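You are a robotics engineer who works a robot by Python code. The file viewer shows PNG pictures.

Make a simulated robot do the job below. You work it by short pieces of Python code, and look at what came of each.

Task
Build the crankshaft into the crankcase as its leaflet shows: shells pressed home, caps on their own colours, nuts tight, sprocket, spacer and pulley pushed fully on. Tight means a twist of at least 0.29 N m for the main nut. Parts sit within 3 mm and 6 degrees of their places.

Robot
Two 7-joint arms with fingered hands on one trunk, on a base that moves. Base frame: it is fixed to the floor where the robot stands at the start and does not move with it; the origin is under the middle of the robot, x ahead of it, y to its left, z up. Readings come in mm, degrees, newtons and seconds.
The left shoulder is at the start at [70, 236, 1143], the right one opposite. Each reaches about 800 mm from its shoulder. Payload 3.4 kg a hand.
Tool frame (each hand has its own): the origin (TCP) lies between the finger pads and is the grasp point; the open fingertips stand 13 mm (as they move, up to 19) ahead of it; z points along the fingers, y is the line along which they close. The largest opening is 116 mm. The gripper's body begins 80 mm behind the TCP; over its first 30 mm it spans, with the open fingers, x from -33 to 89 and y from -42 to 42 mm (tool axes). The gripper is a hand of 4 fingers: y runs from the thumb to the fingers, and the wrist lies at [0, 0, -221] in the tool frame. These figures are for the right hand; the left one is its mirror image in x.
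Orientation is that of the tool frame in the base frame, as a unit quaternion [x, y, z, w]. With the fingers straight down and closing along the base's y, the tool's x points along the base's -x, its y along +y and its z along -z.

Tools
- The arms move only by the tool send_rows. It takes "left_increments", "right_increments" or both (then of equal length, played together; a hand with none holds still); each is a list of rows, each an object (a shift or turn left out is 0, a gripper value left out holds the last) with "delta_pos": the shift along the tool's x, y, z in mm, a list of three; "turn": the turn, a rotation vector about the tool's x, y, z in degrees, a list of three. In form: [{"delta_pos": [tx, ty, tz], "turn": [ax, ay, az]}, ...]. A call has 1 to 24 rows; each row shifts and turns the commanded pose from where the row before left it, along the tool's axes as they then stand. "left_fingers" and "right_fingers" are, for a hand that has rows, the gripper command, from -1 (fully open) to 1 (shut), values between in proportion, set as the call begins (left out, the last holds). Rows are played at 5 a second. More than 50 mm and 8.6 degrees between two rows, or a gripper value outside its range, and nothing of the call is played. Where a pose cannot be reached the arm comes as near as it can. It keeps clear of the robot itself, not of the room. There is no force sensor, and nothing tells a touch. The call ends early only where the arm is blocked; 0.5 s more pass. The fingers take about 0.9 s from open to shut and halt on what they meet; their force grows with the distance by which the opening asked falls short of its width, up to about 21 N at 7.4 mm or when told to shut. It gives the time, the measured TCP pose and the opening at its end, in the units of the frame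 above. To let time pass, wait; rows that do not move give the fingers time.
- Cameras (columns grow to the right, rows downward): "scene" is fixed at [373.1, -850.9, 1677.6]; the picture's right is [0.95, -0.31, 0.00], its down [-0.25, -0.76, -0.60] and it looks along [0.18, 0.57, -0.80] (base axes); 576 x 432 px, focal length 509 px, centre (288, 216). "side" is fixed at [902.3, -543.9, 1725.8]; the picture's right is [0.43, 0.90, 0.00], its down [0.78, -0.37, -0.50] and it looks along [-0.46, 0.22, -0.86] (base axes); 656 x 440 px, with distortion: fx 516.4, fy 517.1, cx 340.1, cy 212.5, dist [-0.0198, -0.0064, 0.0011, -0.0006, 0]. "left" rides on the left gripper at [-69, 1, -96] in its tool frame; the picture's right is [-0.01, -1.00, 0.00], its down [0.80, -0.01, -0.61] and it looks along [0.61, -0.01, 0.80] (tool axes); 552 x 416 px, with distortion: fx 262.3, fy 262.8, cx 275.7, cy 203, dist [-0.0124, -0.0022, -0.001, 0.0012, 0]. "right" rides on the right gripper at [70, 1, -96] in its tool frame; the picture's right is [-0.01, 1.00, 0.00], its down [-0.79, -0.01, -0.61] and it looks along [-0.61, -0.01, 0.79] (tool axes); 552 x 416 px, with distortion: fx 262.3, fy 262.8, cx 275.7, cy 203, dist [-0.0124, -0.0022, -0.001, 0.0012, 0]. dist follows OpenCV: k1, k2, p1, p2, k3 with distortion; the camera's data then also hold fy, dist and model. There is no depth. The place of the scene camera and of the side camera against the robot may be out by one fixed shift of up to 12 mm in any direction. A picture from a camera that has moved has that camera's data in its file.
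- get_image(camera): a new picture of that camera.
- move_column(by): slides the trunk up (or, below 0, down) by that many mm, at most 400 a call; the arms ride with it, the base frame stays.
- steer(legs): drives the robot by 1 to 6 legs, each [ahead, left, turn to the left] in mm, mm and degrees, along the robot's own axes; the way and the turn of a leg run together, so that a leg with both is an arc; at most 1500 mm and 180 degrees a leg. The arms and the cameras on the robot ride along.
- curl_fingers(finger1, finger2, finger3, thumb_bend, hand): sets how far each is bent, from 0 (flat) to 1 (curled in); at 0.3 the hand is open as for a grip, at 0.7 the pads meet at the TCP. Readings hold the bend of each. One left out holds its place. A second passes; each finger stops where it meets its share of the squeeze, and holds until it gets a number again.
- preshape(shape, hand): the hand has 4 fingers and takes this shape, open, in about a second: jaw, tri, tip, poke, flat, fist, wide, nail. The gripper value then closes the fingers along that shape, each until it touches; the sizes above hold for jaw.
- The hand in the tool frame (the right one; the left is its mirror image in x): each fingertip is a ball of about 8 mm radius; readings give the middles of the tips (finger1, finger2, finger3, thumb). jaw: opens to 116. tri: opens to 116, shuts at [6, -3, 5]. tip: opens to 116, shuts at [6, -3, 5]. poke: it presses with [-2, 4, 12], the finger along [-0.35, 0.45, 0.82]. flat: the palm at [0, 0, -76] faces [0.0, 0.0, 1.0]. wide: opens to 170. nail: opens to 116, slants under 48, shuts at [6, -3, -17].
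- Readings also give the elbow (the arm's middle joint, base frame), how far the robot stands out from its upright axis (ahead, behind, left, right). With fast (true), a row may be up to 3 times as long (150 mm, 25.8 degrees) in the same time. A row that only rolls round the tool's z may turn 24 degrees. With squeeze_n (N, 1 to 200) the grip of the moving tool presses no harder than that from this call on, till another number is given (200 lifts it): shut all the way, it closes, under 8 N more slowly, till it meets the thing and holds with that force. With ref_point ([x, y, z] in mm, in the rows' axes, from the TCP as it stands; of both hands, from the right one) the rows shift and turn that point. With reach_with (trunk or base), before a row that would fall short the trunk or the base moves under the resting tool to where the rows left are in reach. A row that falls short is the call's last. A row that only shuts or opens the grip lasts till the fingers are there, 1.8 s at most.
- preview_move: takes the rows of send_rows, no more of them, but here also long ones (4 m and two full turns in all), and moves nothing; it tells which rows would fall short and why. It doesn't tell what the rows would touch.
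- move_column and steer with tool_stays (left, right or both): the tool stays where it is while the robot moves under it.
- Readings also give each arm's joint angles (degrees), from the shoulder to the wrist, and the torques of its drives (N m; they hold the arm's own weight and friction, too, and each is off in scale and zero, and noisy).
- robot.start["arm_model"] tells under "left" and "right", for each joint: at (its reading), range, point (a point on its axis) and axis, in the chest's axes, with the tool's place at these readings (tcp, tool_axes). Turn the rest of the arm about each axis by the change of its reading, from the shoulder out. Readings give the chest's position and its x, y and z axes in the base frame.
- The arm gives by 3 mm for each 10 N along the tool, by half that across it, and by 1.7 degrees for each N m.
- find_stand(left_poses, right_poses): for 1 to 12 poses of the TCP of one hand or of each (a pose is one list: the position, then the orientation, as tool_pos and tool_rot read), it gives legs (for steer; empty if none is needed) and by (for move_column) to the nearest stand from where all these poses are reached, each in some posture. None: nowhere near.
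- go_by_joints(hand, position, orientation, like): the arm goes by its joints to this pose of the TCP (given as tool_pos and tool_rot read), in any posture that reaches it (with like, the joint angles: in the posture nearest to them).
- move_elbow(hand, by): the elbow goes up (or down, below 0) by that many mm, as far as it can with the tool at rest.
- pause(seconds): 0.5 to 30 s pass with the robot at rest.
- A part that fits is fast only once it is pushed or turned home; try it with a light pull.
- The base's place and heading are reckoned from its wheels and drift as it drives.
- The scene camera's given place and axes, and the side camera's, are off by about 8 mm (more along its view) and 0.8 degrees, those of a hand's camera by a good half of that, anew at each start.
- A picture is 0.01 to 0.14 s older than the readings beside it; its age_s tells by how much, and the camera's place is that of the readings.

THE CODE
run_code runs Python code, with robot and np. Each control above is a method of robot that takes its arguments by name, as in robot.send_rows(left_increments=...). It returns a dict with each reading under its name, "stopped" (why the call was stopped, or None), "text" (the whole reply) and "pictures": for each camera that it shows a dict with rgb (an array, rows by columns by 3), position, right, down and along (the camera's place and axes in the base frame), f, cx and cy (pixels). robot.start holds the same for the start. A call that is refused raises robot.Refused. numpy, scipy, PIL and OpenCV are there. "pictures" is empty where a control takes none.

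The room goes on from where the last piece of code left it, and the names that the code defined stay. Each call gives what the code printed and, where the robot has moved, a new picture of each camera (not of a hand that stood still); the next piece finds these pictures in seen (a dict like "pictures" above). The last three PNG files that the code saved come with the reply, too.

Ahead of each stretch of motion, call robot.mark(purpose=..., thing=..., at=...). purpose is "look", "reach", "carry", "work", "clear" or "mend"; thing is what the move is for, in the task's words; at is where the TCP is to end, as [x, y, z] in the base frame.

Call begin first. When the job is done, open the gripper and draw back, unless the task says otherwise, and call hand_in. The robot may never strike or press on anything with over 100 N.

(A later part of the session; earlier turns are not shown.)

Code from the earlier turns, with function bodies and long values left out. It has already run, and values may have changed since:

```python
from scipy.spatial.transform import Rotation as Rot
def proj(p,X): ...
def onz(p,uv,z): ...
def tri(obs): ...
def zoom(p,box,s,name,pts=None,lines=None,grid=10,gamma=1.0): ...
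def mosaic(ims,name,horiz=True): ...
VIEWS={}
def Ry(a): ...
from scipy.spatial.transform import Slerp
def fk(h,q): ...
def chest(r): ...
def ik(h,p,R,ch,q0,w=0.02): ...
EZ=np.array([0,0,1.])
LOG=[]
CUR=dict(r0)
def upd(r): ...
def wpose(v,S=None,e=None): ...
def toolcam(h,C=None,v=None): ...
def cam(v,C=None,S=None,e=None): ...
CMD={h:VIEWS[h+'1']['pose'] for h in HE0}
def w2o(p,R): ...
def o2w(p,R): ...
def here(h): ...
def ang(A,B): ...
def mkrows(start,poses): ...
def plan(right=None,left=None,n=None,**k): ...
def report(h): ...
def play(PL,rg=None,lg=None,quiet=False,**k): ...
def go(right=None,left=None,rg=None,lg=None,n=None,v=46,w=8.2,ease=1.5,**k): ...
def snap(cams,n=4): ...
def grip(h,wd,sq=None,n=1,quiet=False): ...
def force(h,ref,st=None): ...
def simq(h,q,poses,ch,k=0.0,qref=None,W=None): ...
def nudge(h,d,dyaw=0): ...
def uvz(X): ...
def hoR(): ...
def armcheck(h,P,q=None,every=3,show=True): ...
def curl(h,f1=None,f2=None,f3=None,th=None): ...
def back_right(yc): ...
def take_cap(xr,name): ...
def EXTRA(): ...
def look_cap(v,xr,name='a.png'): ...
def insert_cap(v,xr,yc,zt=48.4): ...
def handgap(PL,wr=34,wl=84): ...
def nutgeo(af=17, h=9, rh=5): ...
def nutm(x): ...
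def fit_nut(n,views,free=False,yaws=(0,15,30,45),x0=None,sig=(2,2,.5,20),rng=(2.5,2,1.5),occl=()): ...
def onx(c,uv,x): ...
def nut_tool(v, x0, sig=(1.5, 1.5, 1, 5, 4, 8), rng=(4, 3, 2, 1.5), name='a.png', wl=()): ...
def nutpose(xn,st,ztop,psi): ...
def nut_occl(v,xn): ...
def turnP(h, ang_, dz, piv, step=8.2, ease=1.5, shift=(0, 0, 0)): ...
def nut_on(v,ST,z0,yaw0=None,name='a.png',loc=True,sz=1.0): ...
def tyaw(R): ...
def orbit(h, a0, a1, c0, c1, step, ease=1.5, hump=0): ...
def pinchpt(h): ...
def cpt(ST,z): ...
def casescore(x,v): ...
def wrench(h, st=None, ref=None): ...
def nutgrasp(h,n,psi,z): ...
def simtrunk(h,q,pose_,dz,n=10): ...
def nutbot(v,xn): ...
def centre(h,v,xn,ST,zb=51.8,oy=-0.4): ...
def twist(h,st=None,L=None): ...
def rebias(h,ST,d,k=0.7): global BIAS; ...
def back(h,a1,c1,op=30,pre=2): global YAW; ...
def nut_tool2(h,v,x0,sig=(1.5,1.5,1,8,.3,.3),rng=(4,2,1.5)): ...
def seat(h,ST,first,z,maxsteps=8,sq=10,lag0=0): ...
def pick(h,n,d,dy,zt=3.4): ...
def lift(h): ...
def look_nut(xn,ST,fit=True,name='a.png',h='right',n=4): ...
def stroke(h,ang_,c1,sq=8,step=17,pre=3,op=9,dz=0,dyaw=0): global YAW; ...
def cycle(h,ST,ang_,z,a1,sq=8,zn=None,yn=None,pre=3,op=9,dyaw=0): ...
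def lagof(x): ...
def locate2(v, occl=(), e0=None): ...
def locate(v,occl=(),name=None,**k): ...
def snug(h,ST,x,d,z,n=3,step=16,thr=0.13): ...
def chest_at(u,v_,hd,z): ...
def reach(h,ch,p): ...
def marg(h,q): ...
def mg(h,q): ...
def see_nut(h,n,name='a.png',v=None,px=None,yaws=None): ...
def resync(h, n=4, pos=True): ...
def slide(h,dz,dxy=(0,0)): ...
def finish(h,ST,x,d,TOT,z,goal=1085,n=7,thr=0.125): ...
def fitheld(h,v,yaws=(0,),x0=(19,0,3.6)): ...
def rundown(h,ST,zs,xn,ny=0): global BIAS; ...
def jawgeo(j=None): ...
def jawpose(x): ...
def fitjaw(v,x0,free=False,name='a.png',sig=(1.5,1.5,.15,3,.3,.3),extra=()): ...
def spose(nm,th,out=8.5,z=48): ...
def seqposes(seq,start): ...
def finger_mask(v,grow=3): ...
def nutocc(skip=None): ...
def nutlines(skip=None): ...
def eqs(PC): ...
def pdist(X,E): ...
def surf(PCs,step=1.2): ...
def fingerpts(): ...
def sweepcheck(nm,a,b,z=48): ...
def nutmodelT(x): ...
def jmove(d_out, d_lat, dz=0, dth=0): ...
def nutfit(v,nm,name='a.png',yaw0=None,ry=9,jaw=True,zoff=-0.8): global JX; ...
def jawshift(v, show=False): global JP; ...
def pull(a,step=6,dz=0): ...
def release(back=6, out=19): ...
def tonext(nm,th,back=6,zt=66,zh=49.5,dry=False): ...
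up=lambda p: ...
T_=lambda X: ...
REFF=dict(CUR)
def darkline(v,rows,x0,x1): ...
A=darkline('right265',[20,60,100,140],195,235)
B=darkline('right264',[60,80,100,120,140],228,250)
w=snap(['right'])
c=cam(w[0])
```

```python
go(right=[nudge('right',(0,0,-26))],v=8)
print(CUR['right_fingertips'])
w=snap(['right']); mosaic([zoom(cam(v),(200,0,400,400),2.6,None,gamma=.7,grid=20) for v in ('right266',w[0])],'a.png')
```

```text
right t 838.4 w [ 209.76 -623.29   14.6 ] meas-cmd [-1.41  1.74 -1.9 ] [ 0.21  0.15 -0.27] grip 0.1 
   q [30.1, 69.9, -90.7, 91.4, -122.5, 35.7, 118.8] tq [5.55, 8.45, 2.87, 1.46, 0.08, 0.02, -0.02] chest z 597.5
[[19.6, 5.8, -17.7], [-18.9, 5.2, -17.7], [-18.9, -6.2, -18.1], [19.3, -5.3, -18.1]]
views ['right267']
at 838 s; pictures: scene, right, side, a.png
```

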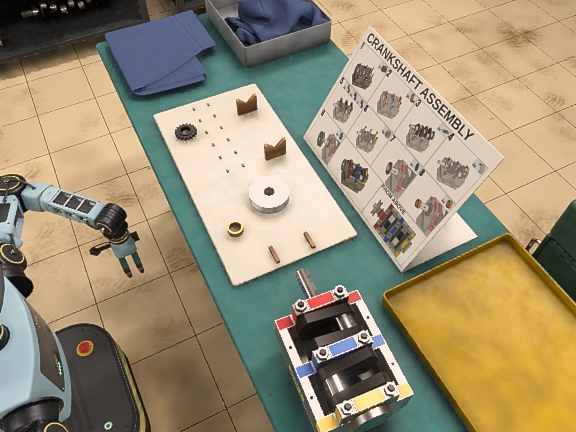

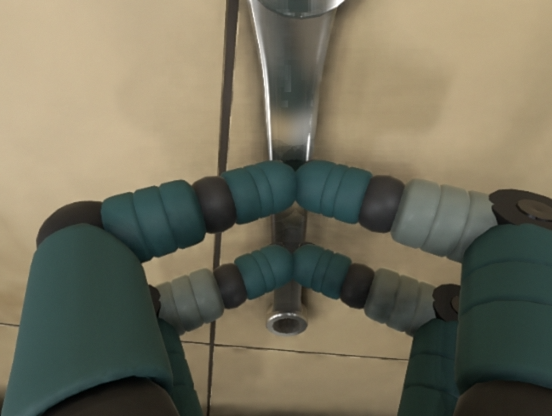

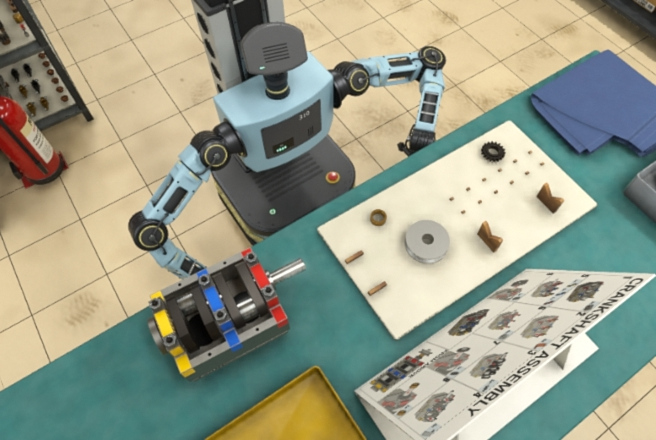

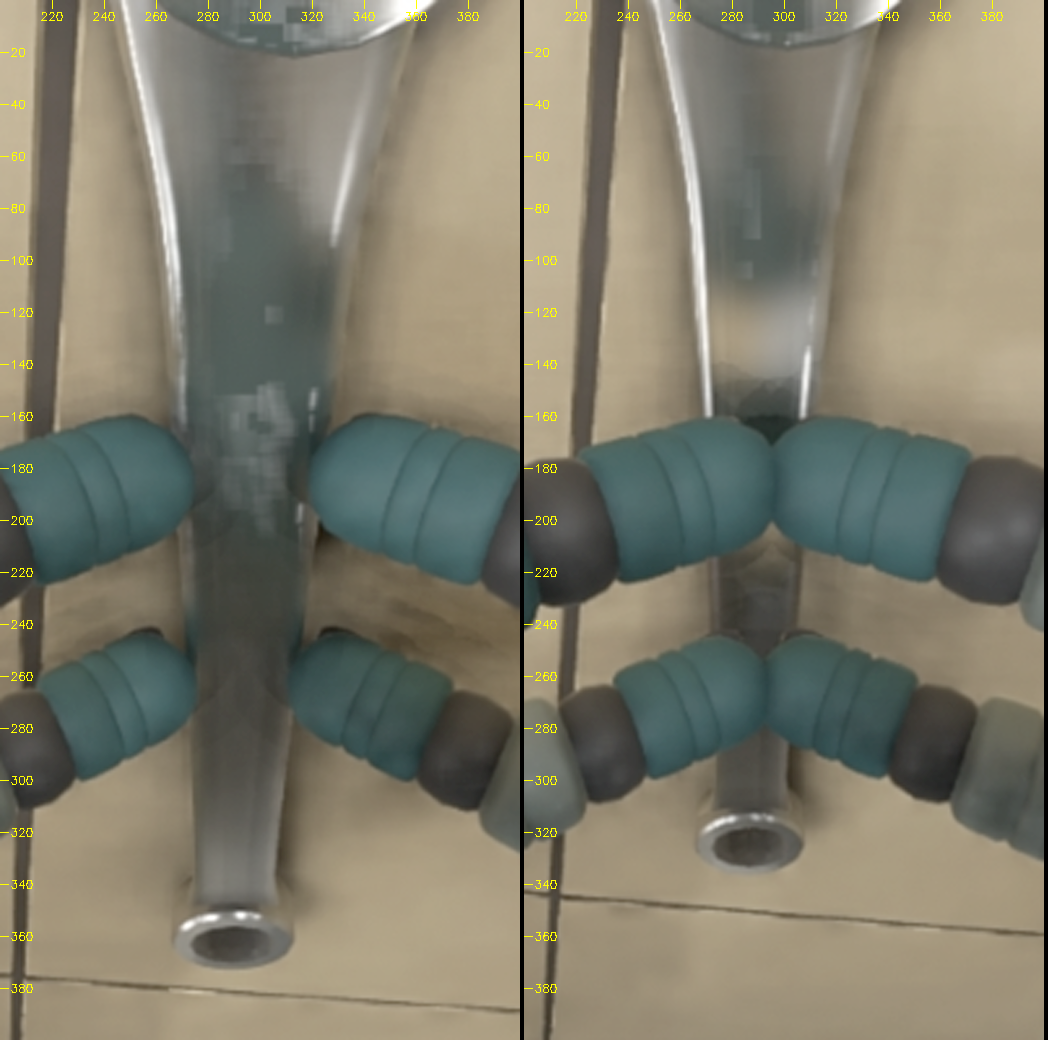

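```python
last=None
for e in LOG:
    if 735<e['clock']<799:
        key=(e['right_shape'],round(e['right_grip_width']/2))
        if key!=last: print(e['clock'],e['right_shape'],e['right_grip_width'],e['right_fingertips'],e['right_tool_pos'][2])
        last=key
mosaic([zoom(cam('right267'),(255,295,320,350),10,None,gamma=.7),zoom(cam('right266'),(255,330,320,385),10,None,gamma=.7)],'a.png')
```

```text
738.1 jaw 14.5 [[19.1, 12.9, 3.2], [-19.1, 8.0, 1.5], [-19.0, -8.6, 1.9], [18.9, -15.8, 5.5]] 965.3
744.0 jaw 10.0 [[18.8, 13.1, 3.7], [-19.3, 6.8, 1.9], [-18.8, -8.2, 1.7], [18.4, -13.9, 5.4]] 951.4
748.9 jaw 29.4 [[19.2, 22.0, 3.2], [-19.3, 22.9, 5.1], [-19.1, -23.8, 4.8], [18.6, -23.2, 5.2]] 952.3
754.1 jaw 13.8 [[19.1, 12.9, 4.2], [-18.6, 8.2, 1.5], [-18.8, -5.1, 0.9], [17.5, -14.8, 3.1]] 949.6
758.8 jaw 30.9 [[19.4, 22.7, 5.3], [-18.9, 23.9, 4.4], [-18.4, -23.7, 5.1], [17.6, -23.8, 4.7]] 953.2
764.1 jaw 14.3 [[19.4, 14.2, 3.9], [-19.4, 7.1, 0.9], [-18.4, -5.9, 1.2], [19.2, -13.7, 5.0]] 948.8
768.8 jaw 30.1 [[18.8, 22.6, 4.7], [-18.5, 23.4, 5.0], [-19.4, -22.2, 4.8], [18.8, -23.7, 4.6]] 953.0
772.7 jaw 11.8 [[19.7, 15.2, 5.4], [-18.7, 7.1, 0.4], [-19.2, -6.0, 1.2], [17.7, -12.8, 4.0]] 949.6
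774.4 jaw 30.5 [[18.5, 23.4, 3.6], [-19.5, 23.4, 4.7], [-19.0, -23.5, 4.4], [18.6, -22.8, 3.9]] 955.0
779.1 jaw 39.7 [[19.0, 27.4, 3.8], [-18.6, 28.7, 4.6], [-19.3, -28.6, 5.5], [18.8, -27.9, 3.6]] 865.3
780.6 jaw 36.2 [[19.6, 25.3, 4.5], [-19.3, 26.6, 4.2], [-18.6, -26.8, 3.7], [18.3, -26.2, 5.0]] 803.9
782.3 jaw 8.1 [[18.8, 11.7, 0.8], [-19.5, 6.6, 1.5], [-18.9, -2.4, -0.3], [19.1, -1.8, 1.9]] 801.8
783.7 jaw 2.8 [[18.8, 11.0, 2.4], [-19.2, 6.4, 1.2], [-19.6, -1.5, 1.2], [18.6, 0.1, 1.2]] 802.2
788.4 jaw 14.6 [[18.6, 15.5, 4.3], [-19.2, 15.8, 5.1], [-19.3, -15.0, 5.1], [18.9, -15.2, 5.1]] 804.5
789.4 jaw 38.1 [[19.3, 27.5, 5.2], [-19.3, 27.2, 5.0], [-18.7, -26.9, 5.2], [18.5, -26.8, 4.6]] 804.7
790.5 jaw 27.4 [[18.7, 20.5, 3.6], [-19.2, 21.4, 4.0], [-19.1, -21.1, 4.1], [19.8, -20.4, 5.2]] 804.9
791.5 jaw 18.6 [[19.1, 17.1, 4.7], [-18.9, 14.8, 4.7], [-18.4, -14.8, 3.9], [19.5, -16.5, 4.9]] 804.7
792.6 jaw 8.5 [[19.2, 6.2, 3.2], [-19.0, 4.4, 0.7], [-18.7, -4.2, 1.2], [19.2, -7.8, 2.9]] 804.6
794.1 jaw 13.8 [[18.5, 16.1, 4.9], [-19.3, 15.9, 4.8], [-18.9, -15.6, 4.8], [19.1, -15.7, 5.0]] 804.8
795.4 jaw 30.2 [[19.0, 24.7, 5.7], [-19.8, 24.9, 4.7], [-19.8, -23.6, 4.9], [18.7, -23.8, 5.0]] 807.8
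796.6 jaw 18.0 [[19.1, 17.0, 4.4], [-19.7, 17.4, 4.1], [-18.9, -14.6, 3.5], [19.1, -16.3, 4.2]] 808.1
at 838 s; pictures: a.png
```

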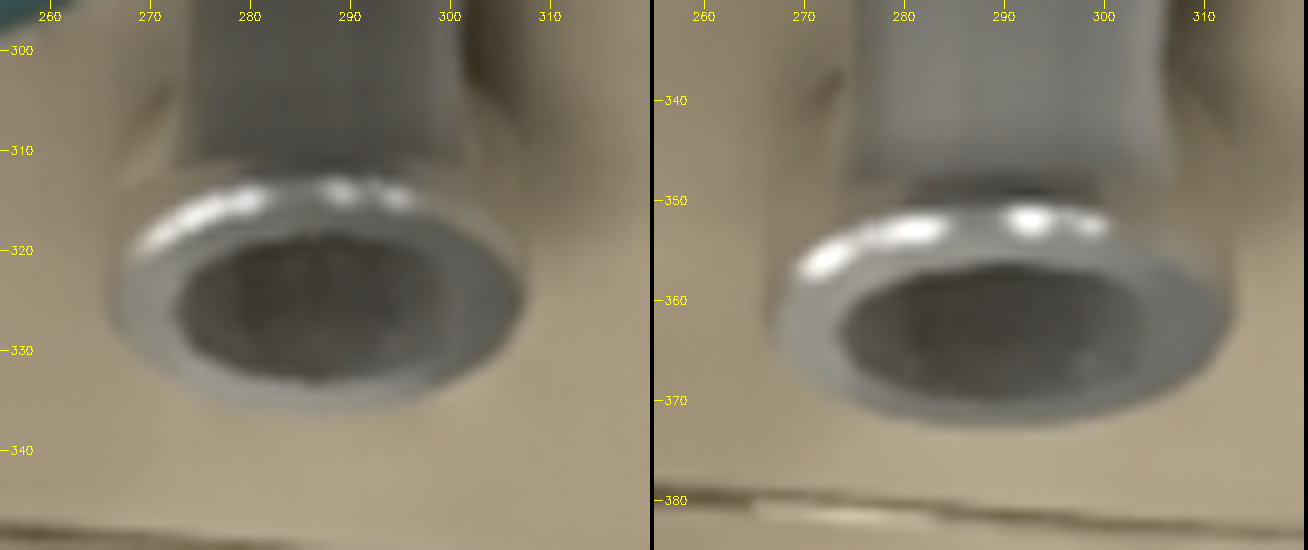

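```python
print(tri([(cam('right264'),(282.3,254.2)),(cam('right265'),(287,359.6))]))
print(tri([(cam('right266'),(290,362.2)),(cam('right267'),(287,325.3))]))
print(tri([(cam('right264'),(282.3,254.2)),(cam('right267'),(287,325.3))]))
c=cam('right267'); tp,tR=wpose('right267')
for z in (8,10,12,14):
    a,b=onz(c,(266.3,326),z),onz(c,(307.6,324.5),z); a2,b2=onz(c,(272.5,326),z),onz(c,(301,325),z); print(z,T_((a+b)/2),np.linalg.norm(a-b).round(1),np.linalg.norm(a2-b2).round(1))
# ring wall: where its foot shows
for z in (0,):
    print([ (proj(c,(onz(c,(287,325.3),12)*[1,1,0]+tR@np.array([0,s*13,0])+EZ*zz)[None])[0]).round(1) for s in(1,-1) for zz in (0,6,12)])
for v in ('side258','side257'):
    tp_,tR_=wpose(v.replace('side','right')) if v in VIEWS else (None,None)
print([k for k in VIEWS if k[-3:].isdigit() and int(k[-3:])>243])
```

```text
(array([ 306.3 , -588.42,   11.16]), [array([ 0.3, -0. ]), array([-0.5,  0. ])])
(array([ 311.7 , -586.21,    7.76]), [array([-0.1,  0. ]), array([ 0.1, -0. ])])
(array([ 307.02, -588.29,   10.5 ]), [array([ 0.2, -0. ]), array([-0.2,  0. ])])
8 [-108.3    0.5    6.6] 27.8 19.2
10 [-104.6    0.4    4.6] 27.2 18.8
12 [-100.8    0.2    2.6] 26.6 18.4
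14 [-97.    0.1   0.6] 26.0 17.9
[array([305.6, 308.2]), array([306.4, 316.5]), array([307.2, 325.3]), array([267.3, 308.2]), array([267. , 316.5]), array([266.8, 325.3])]
['right244', 'side244', 'scene244', 'right245', 'scene245', 'right246', 'right247', 'right248', 'right249', 'right250', 'right251', 'right252', 'scene253', 'side253', 'right253', 'side254', 'right254', 'right255', 'right256', 'right257', 'right258', 'right259', 'right260', 'scene261', 'side261', 'right261', 'left261', 'side262', 'right262', 'left262', 'scene262', 'right263', 'left263', 'right264', 'right265', 'right266', 'right267']
at 838 s; pictures: none, as the robot has not moved
```

```python
RING=np.array([307.0,-588.2,0]); p,R=here('right'); mp,mR=wpose('right267'); err=mp-p; print(err)
t=RING-mR@np.array([17.5,0,0])-err*[0.7,0.7,0]
go(right=[(p+EZ*22,R),(t+EZ*55,R)],v=36)
upd(robot.preshape(shape='jaw',hand='right'))
go(right=[(t+EZ*23,R)],v=12,rg=40,n=5,squeeze_n=14)
print(CUR['right_fingertips']); REFF=dict(CUR)
w=snap(['right']); c=cam(w[0]); zoom(c,(180,40,400,260),4.5,'a.png',gamma=.7,grid=20)
```

```text
[-1.84  2.   -1.75]
right t 840.2 w [ 322.67 -583.72   52.6 ] meas-cmd [-2.13  0.03 -2.38] [ 0.3   0.29 -0.27] grip 0.1 
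   q [42.4, 60.0, -86.1, 80.8, -110.3, 49.9, 107.5] tq [8.71, 5.88, 4.15, 1.38, -0.03, -0.03, 0.06] chest z 596.6
right t 842.8 w [ 323.9  -581.64   20.9 ] meas-cmd [-0.93  2.13 -2.08] [ 0.18  0.27 -0.27] grip 39.2 
   q [40.1, 54.9, -86.3, 72.7, -109.6, 46.5, 104.8] tq [8.2, 6.06, 3.77, 1.27, -0.02, 0.01, 0.04] chest z 596.6
[[19.1, 28.2, 5.0], [-19.3, 28.7, 5.1], [-18.6, -28.7, 5.4], [18.8, -26.7, 5.1]]
views ['right268']
at 843 s; pictures: scene, right, side, a.png
```

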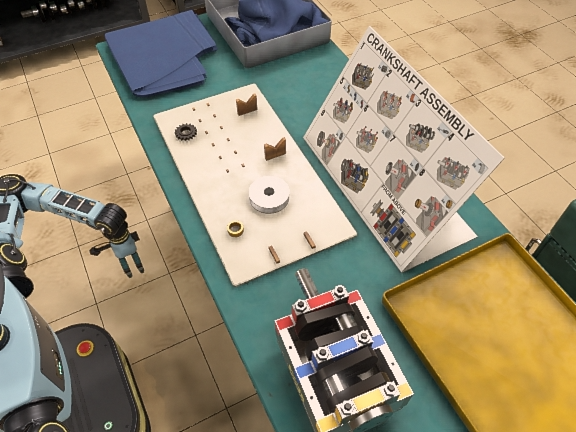

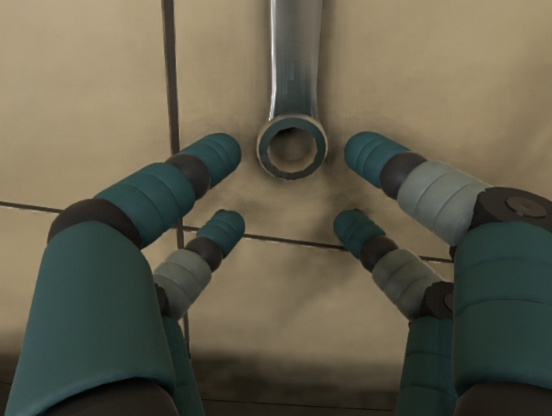

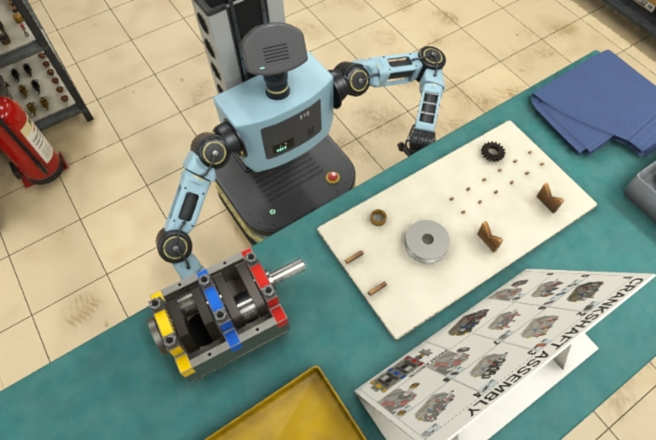

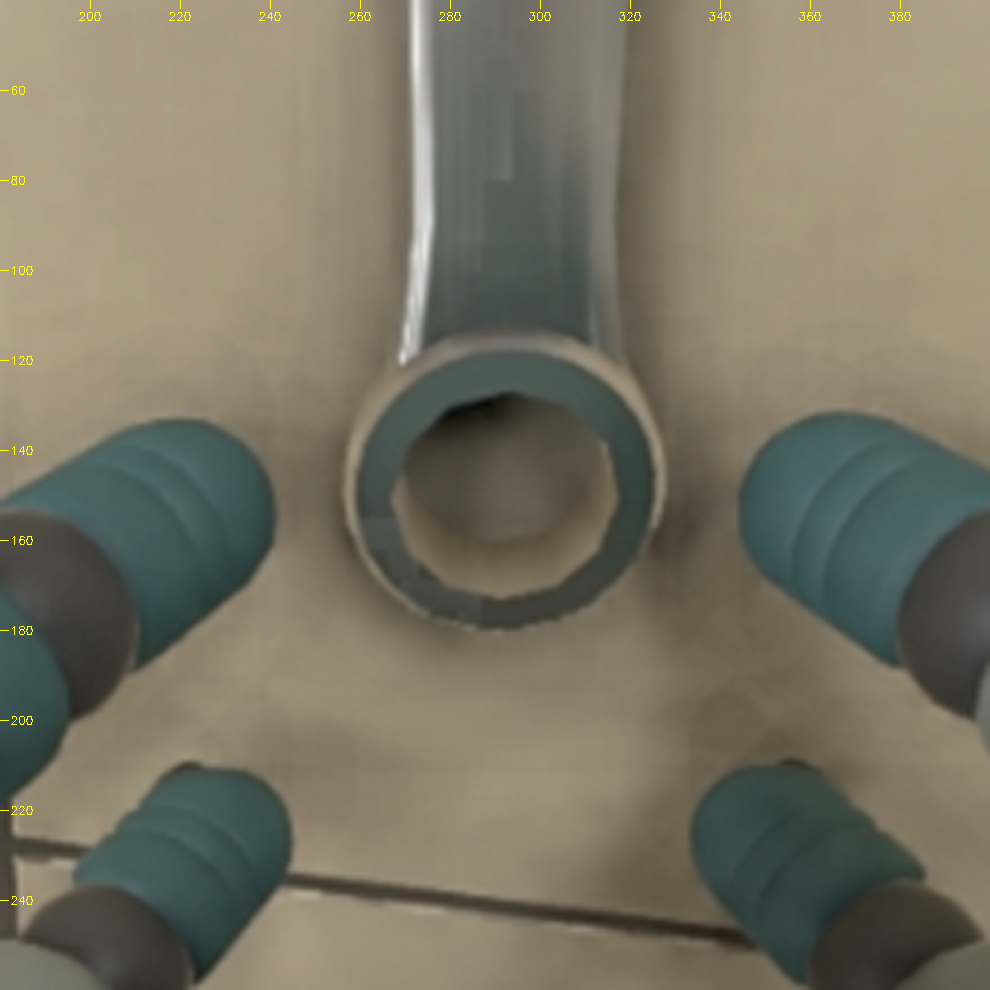

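```python
c=cam('right268'); tp,tR=wpose('right268')
print(tri([(cam('right267'),(287,325.3)),(c,(292,149.5))]))
X=onz(c,(292,149.5),11); d=T_(X); print('ring in tool',d, np.linalg.norm(onz(c,(256.3,147),10)-onz(c,(327.8,147),10)))
tc=toolcam('right',v='right268'); print(proj(tc,np.array([[19,28,5],[19,-27.5,5.]])))
p,R=here('right'); t=p+R@np.array([d[0]-17.6,d[1],0]); t[2]=12.5
go(right=[(t,R)],v=6); force('right',REFF)
curl('right',f1=0.74,th=0.74); report('right'); force('right',REFF)
w=snap(['right']); c=cam(w[0]); zoom(c,(180,40,400,260),4.5,'a.png',gamma=.7,grid=20)
```

```text
(array([ 307.08, -588.1 ,   10.42]), [array([0., 0.]), array([-0., -0.])])
ring in tool [18.   0.7 10.1] 28.022695560488724
[[366.29 152.56]
 [217.39 153.65]]
right t 844.0 w [ 322.28 -582.52   13.5 ] meas-cmd [-1.91  0.72  1.  ] [-0.04  0.23 -0.38] grip 39.4 
   q [39.5, 53.4, -86.3, 70.5, -109.5, 45.7, 104.2] tq [6.82, 3.51, 2.6, 0.53, -0.01, -0.65, -0.03] chest z 595.5
   push on the world F [  6.34   1.11 -14.47] M [0.18 0.89 0.07]
curl t 844.9 [0.58, 0.56, 0.56, 0.6] [[18.8, 25.4, 6.6], [-19.3, 28.7, 5.1], [-18.8, -29.2, 4.3], [18.8, -25.5, 6.2]] 36.4
right t 844.9 w [ 323.57 -583.63   14.6 ] meas-cmd [-0.61 -0.38  2.1 ] [-0.53  0.37 -0.38] grip 36.4 
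   q [39.8, 53.3, -86.4, 70.4, -109.8, 46.5, 104.5] tq [4.75, 1.9, 2.29, 1.82, 0.55, -1.12, 0.04] chest z 595.3
   push on the world F [  3.34   2.92 -16.54] M [ 0.59  0.26 -0.01]
views ['right269']
at 845 s; pictures: scene, right, side, a.png
```

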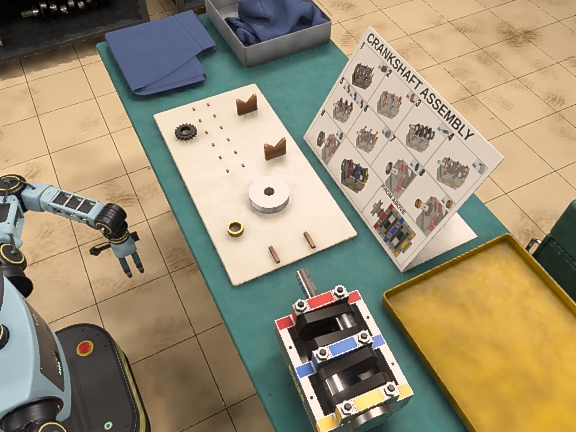

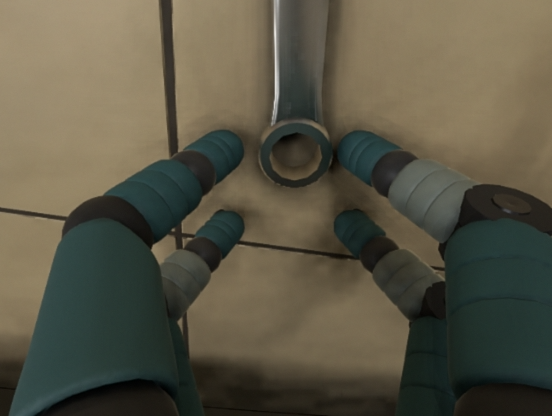

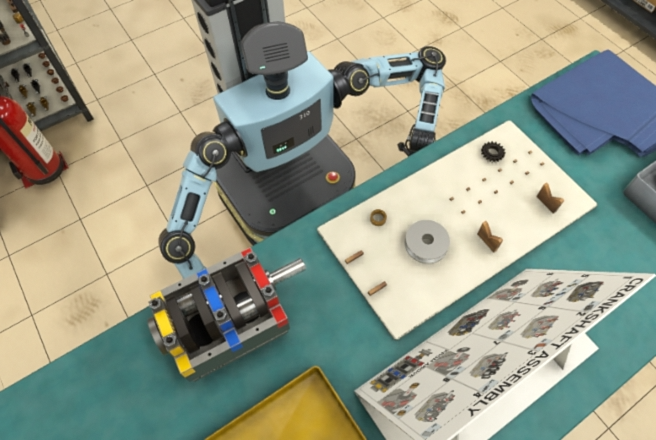

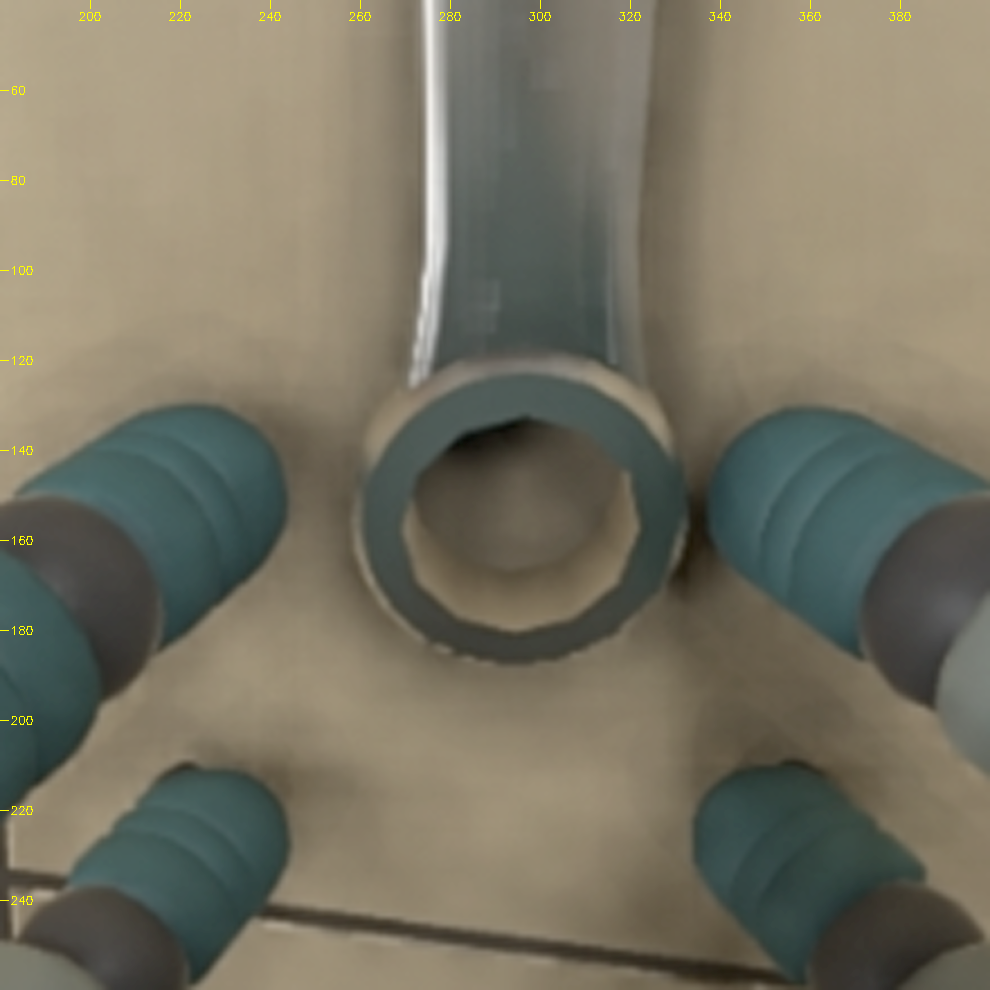

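```python
go(right=[nudge('right',(0,0.8,-4.0))],v=2.5); force('right',REFF); print(CUR['right_fingertips'],CUR['right_bend'])
w=snap(['right']); c=cam(w[0]); zoom(c,(180,40,400,260),4.5,'a.png',gamma=.7,grid=20)
```

```text
right t 846.4 w [ 323.01 -580.43   16.8 ] meas-cmd [-0.93  2.07  0.3 ] [ 0.21  0.15 -0.38] grip 30.7 
   q [39.7, 53.9, -86.2, 71.6, -109.6, 46.1, 104.7] tq [6.61, 6.72, 2.64, 1.01, 0.03, 0.3, -0.06] chest z 595.7
   push on the world F [-2.27 -1.67 -1.16] M [ 0.34 -0.17  0.1 ]
[[19.3, 24.5, 6.8], [-19.3, 28.7, 5.1], [-18.8, -29.2, 4.3], [18.9, -22.6, 6.6]] [0.59, 0.56, 0.56, 0.63]
views ['right270']
at 846 s; pictures: scene, right, side, a.png
```

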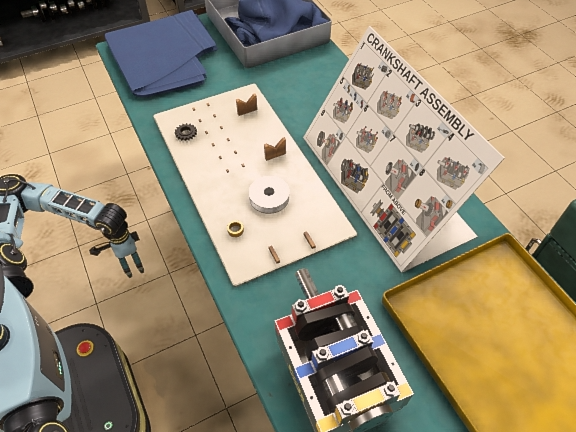

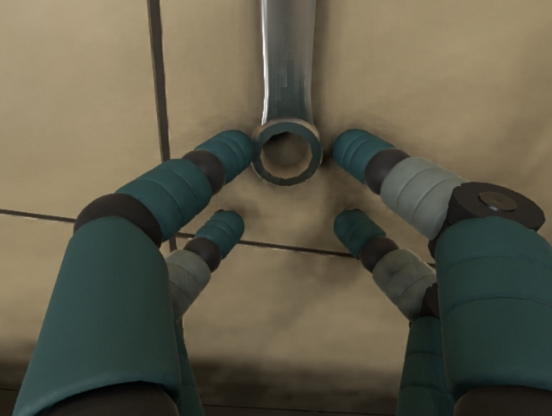

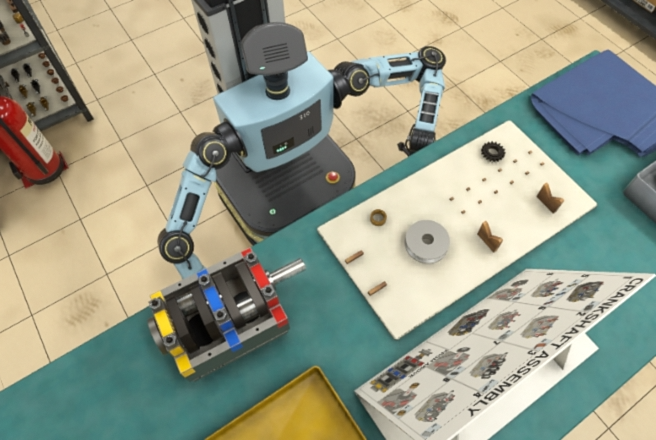

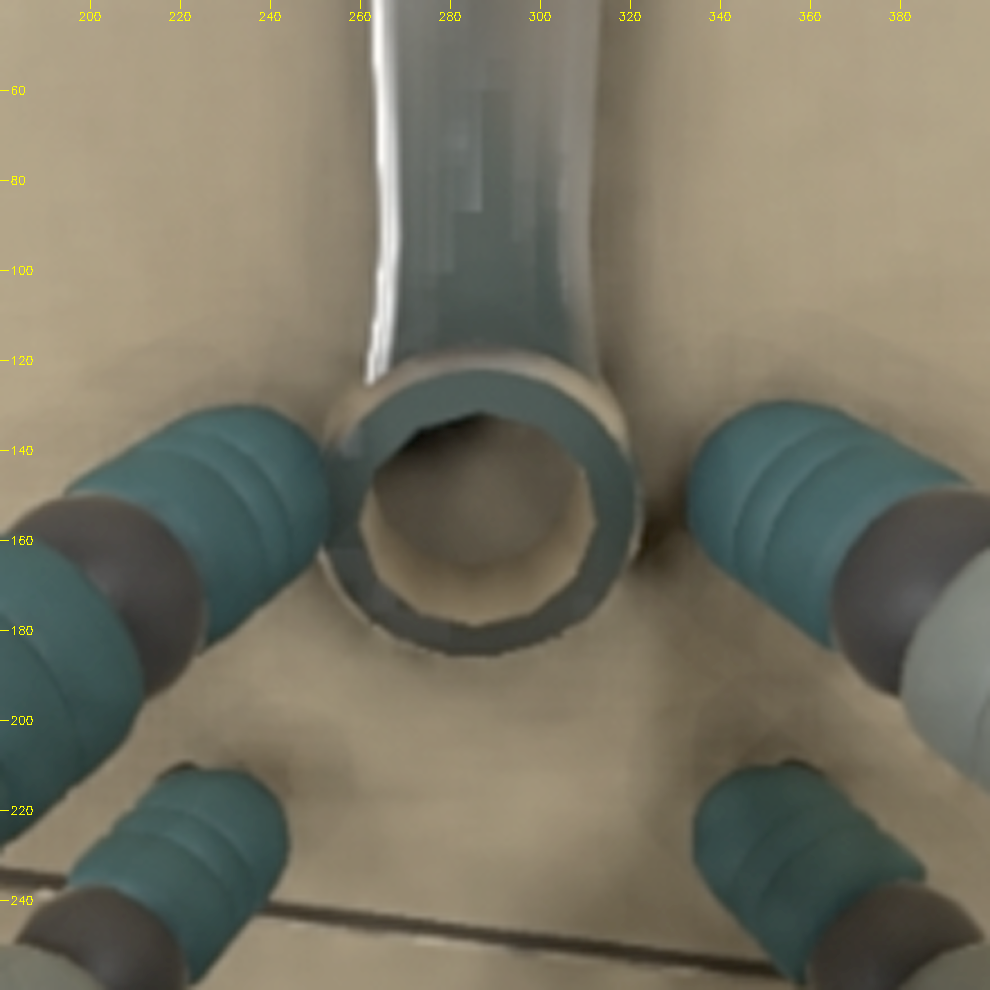

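```python
go(right=[nudge('right',(0,-0.6,4.2))],v=3,rg=36,squeeze_n=18); force('right',REFF); print(CUR['right_fingertips'])
grip('right',0,sq=18); force('right',REFF)
w=snap(['right']); c=cam(w[0]); zoom(c,(180,40,400,260),4.5,'a.png',gamma=.7,grid=20)
```

```text
right t 847.4 w [ 322.3  -581.12   13.3 ] meas-cmd [-1.84  1.93  1.  ] [ 0.11  0.02 -0.38] grip 36.4 
   q [39.4, 53.5, -86.2, 70.8, -109.7, 45.7, 104.5] tq [6.59, 4.7, 2.67, 0.06, -0.15, -0.27, -0.03] chest z 595.7
   push on the world F [  5.44  -0.29 -12.17] M [0.12 0.89 0.07]
[[18.8, 26.4, 4.7], [-19.1, 26.9, 4.9], [-18.9, -25.2, 4.7], [18.9, -26.8, 4.4]]
right t 848.3 w [ 321.8  -581.31   15.2 ] meas-cmd [-2.34  1.73  2.9 ] [ 0.09  0.13 -0.49] grip 22.1 
   q [39.4, 53.5, -86.1, 70.8, -109.4, 45.9, 104.4] tq [6.44, 4.4, 1.89, 0.3, -0.16, -0.3, -0.07] chest z 595.6
   tips [[19.3, 24.7, 4.5], [-18.9, 17.5, 5.6], [-19.5, -25.7, 5.1], [18.7, -17.1, 4.8]]
   push on the world F [  4.24   0.13 -13.12] M [0.06 0.62 0.11]
views ['right271']
at 848 s; pictures: scene, right, side, a.png
```

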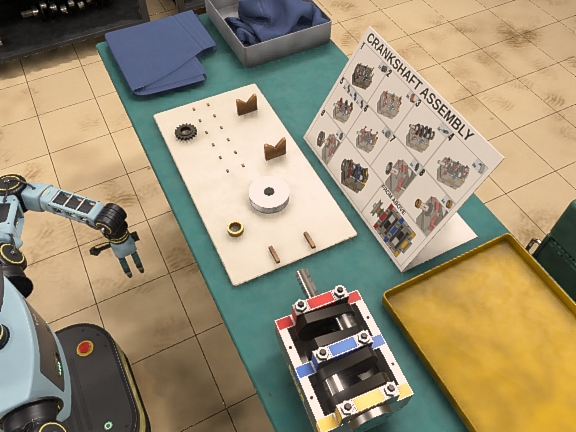

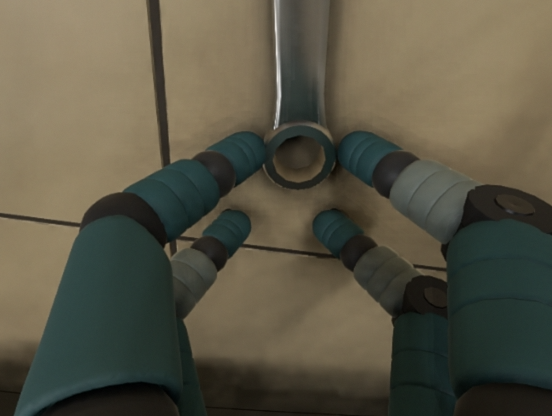

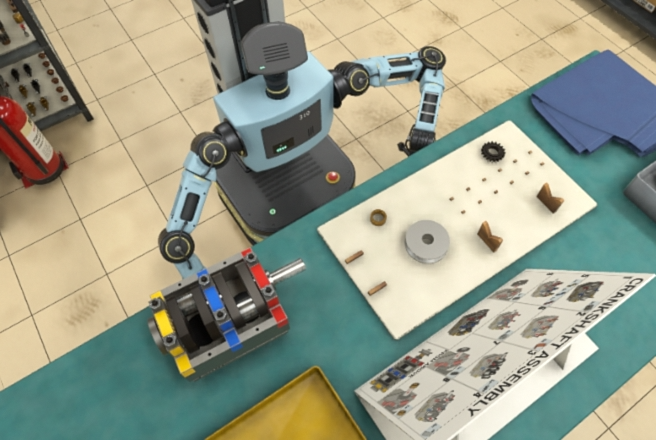

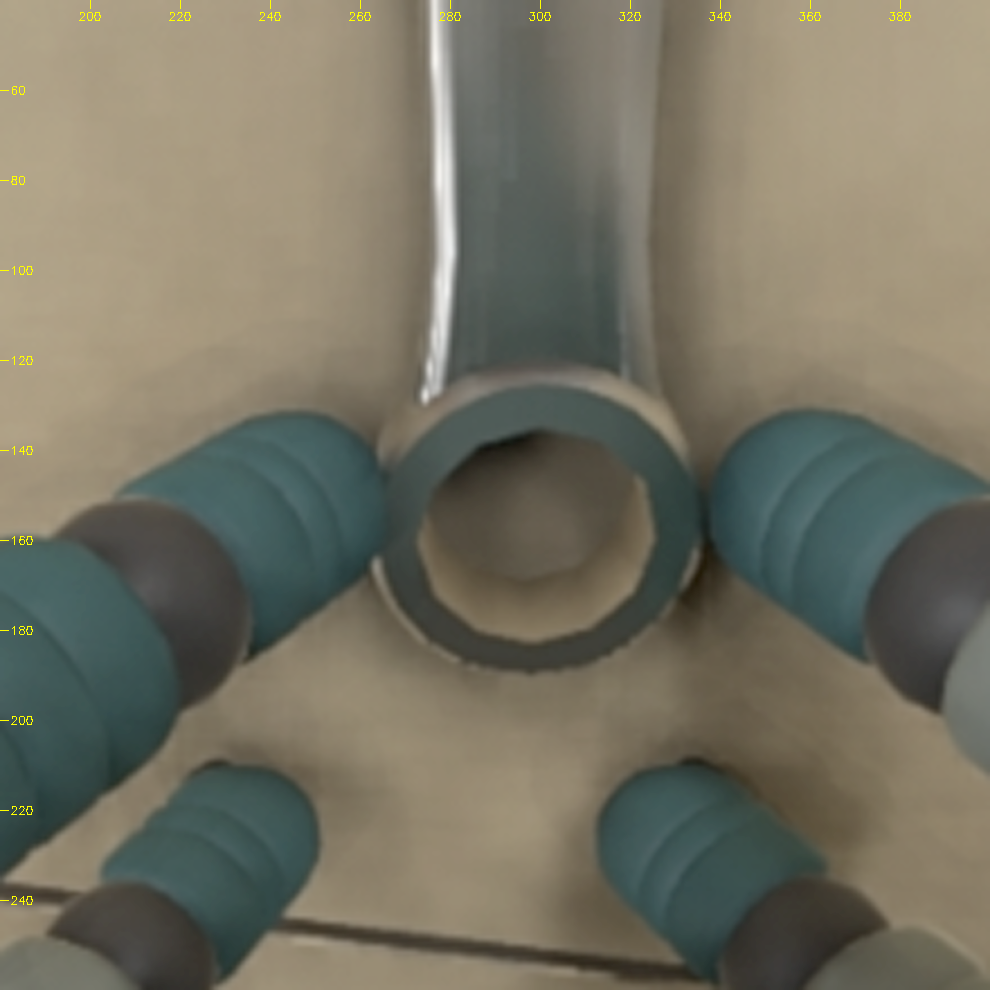

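```python
c=cam('right271'); X=onz(c,(298.5,158),10.4); print(X, 'was',RING)
RING=np.r_[X[:2],0]; p,R0f=here('right'); mp,mR=wpose('right271'); print('yaw',tyaw(R0f),tyaw(mR))
FT=np.array([19,0,4.8]); hdir=R0f[:,0]
def pinchpose(P,beta,R0=None):
    R=(R0f if R0 is None else R0)@Ry(-beta); return P-R@FT,R
P0=RING+hdir*1.0
wps=[pinchpose(P0+EZ*15,b) for b in (0,25,50)]+[pinchpose(P0+EZ*8,50)]
PL=plan(right=wps,v=8); Q=armcheck('right',PL['right'])
print(min(mg('right',q) for q in Q))
arc=[pinchpose(P0+hdir*190*(1-np.cos(a))+EZ*(8+190*np.sin(a)),50) for a in np.radians([15,30,45,60,75,90])]
keep=CMD['right']; CMD['right']=PL['right'][-1]; P2=plan(right=arc,v=25)['right']; CMD['right']=keep
Q2=armcheck('right',P2,q=Q[-1]); print(min(mg('right',q) for q in Q2))
print(robot.preview_move(right_increments=mkrows(CMD['right'],PL['right']+P2[1::2]))['text'])
```

```text
[ 306.13 -584.3    10.4 ] was [ 307.  -588.2    0. ]
yaw 19.68700858093281 19.244378735008148
0 [  40   53  -86   70 -109   46  103] elbow [  44 -685  454] wrist [ 246 -619  236] tcp [ 246 -619   14]
3 [  32   63  -85   83 -129   28  122] elbow [   7 -715  471] wrist [ 183 -629  237] tcp [ 244 -616   25]
6 [ -16   54  -32   85 -164   10  138] elbow [ -99 -703  425] wrist [ 100 -645  201] tcp [ 233 -612   28]
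9 [ -23   43  -19   78 -164   -5  113] elbow [-133 -670  395] wrist [  70 -653  168] tcp [ 236 -617   26]
0.0
0 [ -24   43  -18   81 -164   -3  113] elbow [-138 -673  399] wrist [  69 -654  176] tcp [ 235 -617   34]
3 [ -41   48   -4  100 -163    4  114] elbow [-175 -696  440] wrist [  53 -657  242] tcp [ 219 -621  100]
6 [ -63   50   14  115 -161    5  116] elbow [-217 -707  495] wrist [  15 -665  301] tcp [ 180 -629  159]
9 [ -66   36   45  137 -162  -10  119] elbow [-261 -672  493] wrist [  40 -674  449] tcp [ 258 -635  460]
12 [ -66   11   47  119 -164  -63  149] elbow [-316 -570  471] wrist [ -86 -739  362] tcp [  95 -725  489]
13 [ -66   26   41  121 -164  -39  136] elbow [-289 -632  480] wrist [ -21 -727  370] tcp [ 191 -703  428]
0.0
every row is in reach
right fingertips at the last pose, as now bent (base frame): [[119.0, -624.0, 196.0], [144.0, -622.0, 225.0], [159.0, -663.0, 225.0], [133.0, -663.0, 196.0]]
at 848 s; pictures: scene, side
```

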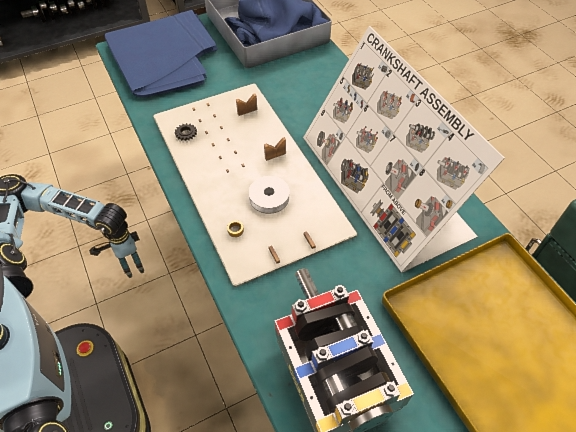

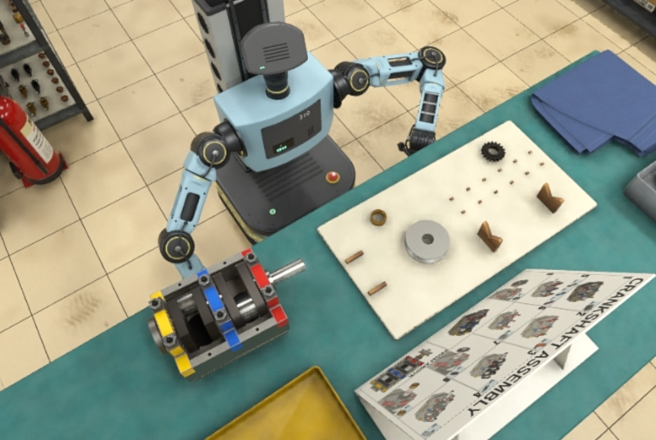

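```python
def swivels(h,p,R,ch,seeds):
    out=[]
    for s in seeds:
        q,e=ik(h,p,R,ch,np.array(s,float),w=0.01)
        if e<1.5: out.append(q)
    return out
ch=chest(CUR); pt,Rt=w2o(*pinchpose(P0+EZ*8,50))
seeds=[[j1,j2,j3,78,j5,j6,j7] for j1,j2,j3 in [(-30,45,-10),(0,50,-45),(20,45,-70),(35,35,-90),(40,20,-110),(35,5,-130)] for j5,j6,j7 in [(-150,10,130),(-60,15,60),(0,-15,-20),(60,-15,-80)]]
for q in swivels('right',pt,Rt,ch,seeds):
    Jl=fk('right',q)[2]; print(q.round().astype(int),'elbow',uvz(o2w(ch[0]+ch[1]@Jl[3][0],Rt)[0]).round())
r=robot.preview_move(right_increments=mkrows(CMD['right'],PL['right'])); print({k:v for k,v in r.items() if k not in('pictures',)})
```

```text
[ -23   43  -19   78 -164   -5  113] elbow [-133. -670.  395.]
[-26  30  -3  78 -76  12   9] elbow [-157. -628.  370.]
[-24  40 -16  78 -16   5 -38] elbow [-139. -662.  390.]
[-21  45 -23  78  44   6 -92] elbow [-126. -677.  401.]
[ -23   43  -19   78 -163   -5  112] elbow [-133. -670.  395.]
[ -7  57 -52  78 -92 -19  62] elbow [ -78. -707.  429.]
[  2  60 -66  78 -85 -24  62] elbow [ -58. -712.  439.]
[-21  46 -25  78  51   7 -98] elbow [-123. -680.  403.]
[ -23   43  -20   78 -161   -5  110] elbow [-132. -670.  396.]
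[  7  61 -72  78 -83 -26  63] elbow [ -49. -713.  442.]
[ 15  62 -84  78 -79 -29  64] elbow [ -34. -714.  448.]
[ -20   47  -27   78   58    8 -103] elbow [-119. -683.  405.]
[ -23   43  -20   78 -159   -5  109] elbow [-132. -671.  396.]
[ 20  62 -91  78 -77 -31  65] elbow [ -24. -714.  452.]
[  27   61 -101   78  -74  -34   66] elbow [ -11. -713.  456.]
[  14   62  -82   78  100   29 -116] elbow [ -36. -714.  447.]
[ -22   43  -20   78 -158   -5  108] elbow [-132. -671.  396.]
[  31   61 -107   78  -73  -36   67] elbow [  -2. -712.  458.]
[  37   60 -116   78  -70  -39   69] elbow [  10. -709.  462.]
[  40   59 -120   78  -69  -40   69] elbow [  17. -707.  463.]
[  33   60 -111   78  -72  -37   68] elbow [   2. -711.  460.]
[  40   59 -120   78  -69  -40   69] elbow [  16. -707.  463.]
[  45   57 -129   78  -66  -43   71] elbow [  31. -702.  466.]
[  35   60 -112   78  109   38 -112] elbow [   5. -710.  460.]
{'stopped': None, 'text': 'every row is in reach\nright fingertips at the last pose, as now bent (base frame): [[298.0, -558.0, 6.0], [323.0, -557.0, 35.0], [338.0, -597.0, 35.0], [312.0, -598.0, 6.0]]', 'every row is in reach': '', 'right fingertips at the last pose, as now bent (base frame)': [[298.0, -558.0, 6.0], [323.0, -557.0, 35.0], [338.0, -597.0, 35.0], [312.0, -598.0, 6.0]]}
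at 848 s; pictures: scene, side
```

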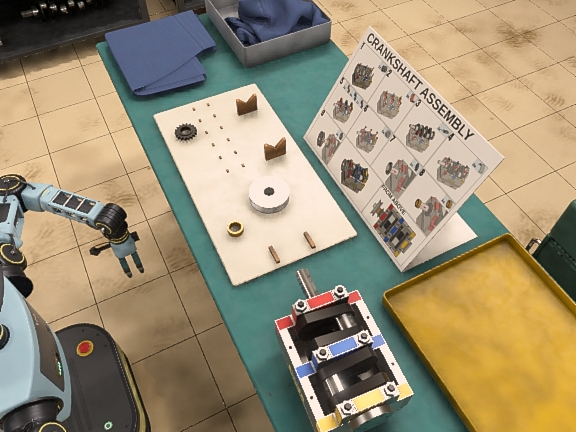

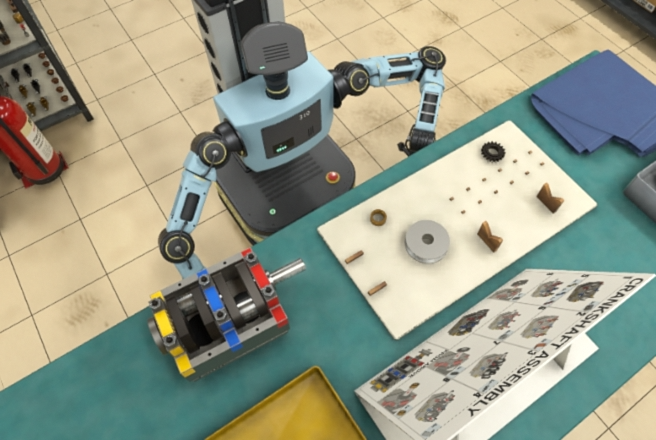

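```python
BETA=48; ch=chest(CUR); p,R=here('right')
A=plan(right=[(p+EZ*30,R)],v=14)['right']
qa=simq('right',CUR['right_joint angles'],A,ch)[-1]
pt,Rt=w2o(*pinchpose(P0+EZ*32,BETA)); qb,e=ik('right',pt,Rt,ch,np.array([25,65,-95,82,-85,-28,72.]),w=0.01); print(qa.round(),qb.round(),e)
B=[]; Pa=A[-1][0]+A[-1][1]@FT; Pb=pt+Rt@FT
a0,b0,_=fk('right',qa); a1,b1,_=fk('right',qb); E0=A[-1][1]@(ch[1]@b0).T; E1=Rt@(ch[1]@b1).T
N=11
for i in range(1,N+1):
    s=i/N; s=s-np.sin(2*np.pi*s)/(2*np.pi)*0.5; a,b,_=fk('right',qa+(qb-qa)*s); Rr=Slerp([0,1],Rot.from_matrix([E0,E1]))(s).as_matrix()@ch[1]@b
    B.append((Pa+(Pb-Pa)*s+EZ*12*np.sin(np.pi*s)-Rr@FT,Rr))
print([round(ang(x[1],y[1]),1) for x,y in zip([A[-1]]+B[:-1],B)])
print(np.array(simq('right',qa,B,ch)).round().astype(int))
print(robot.preview_move(right_increments=mkrows(CMD['right'],A+B))['text'])
play({'right':A+B},rg=38)
print(CUR['right_fingertips']); REFF=dict(CUR)
w=snap(['right']); c=cam(w[0]); zoom(c,(180,0,400,220),4.5,'a.png',gamma=.7,grid=20)
```

```text
[  41.   58.  -86.   77. -110.   49.  106.] [ 25.  67. -95.  86. -69. -30.  57.] 0.0037604751046087844
[np.float64(3.4), np.float64(4.2), np.float64(5.5), np.float64(6.6), np.float64(7.3), np.float64(7.3), np.float64(6.9), np.float64(6.1), np.float64(4.9), np.float64(3.7), np.float64(3.0)]
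[[  40   60  -85   78 -107   46  102]
 [  39   62  -84   79 -103   42   96]
 [  37   64  -83   80  -97   36   89]
 [  33   67  -81   81  -88   29   79]
 [  27   69  -77   82  -76   21   65]
 [  17   70  -69   83  -61   14   47]
 [   1   68  -53   84  -49    8   29]
 [ -13   63  -37   85  -47    5   19]
 [ -20   57  -28   86  -50    2   14]
 [ -23   53  -24   86  -52   -1   12]
 [ -25   50  -21   87  -55   -3   10]]
every row is in reach
right fingertips at the last pose, as now bent (base frame): [[298.0, -558.0, 30.0], [324.0, -556.0, 58.0], [339.0, -597.0, 58.0], [312.0, -598.0, 30.0]]
right t 851.9 w [ 313.9  -581.31   46.6 ] meas-cmd [ 0.1   0.25 -2.73] [ 0.39  0.25 -0.42] grip 39.0 
   q [-25.8, 49.3, -20.2, 87.0, -54.6, -3.3, 9.7] tq [1.94, 7.08, 3.43, 3.43, -0.07, -0.16, -0.04] chest z 595.6
[[18.3, 26.5, 4.6], [-19.5, 26.6, 3.7], [-19.2, -26.9, 4.6], [19.4, -27.7, 4.6]]
views ['right272']
at 852 s; pictures: scene, right, side, a.png
```

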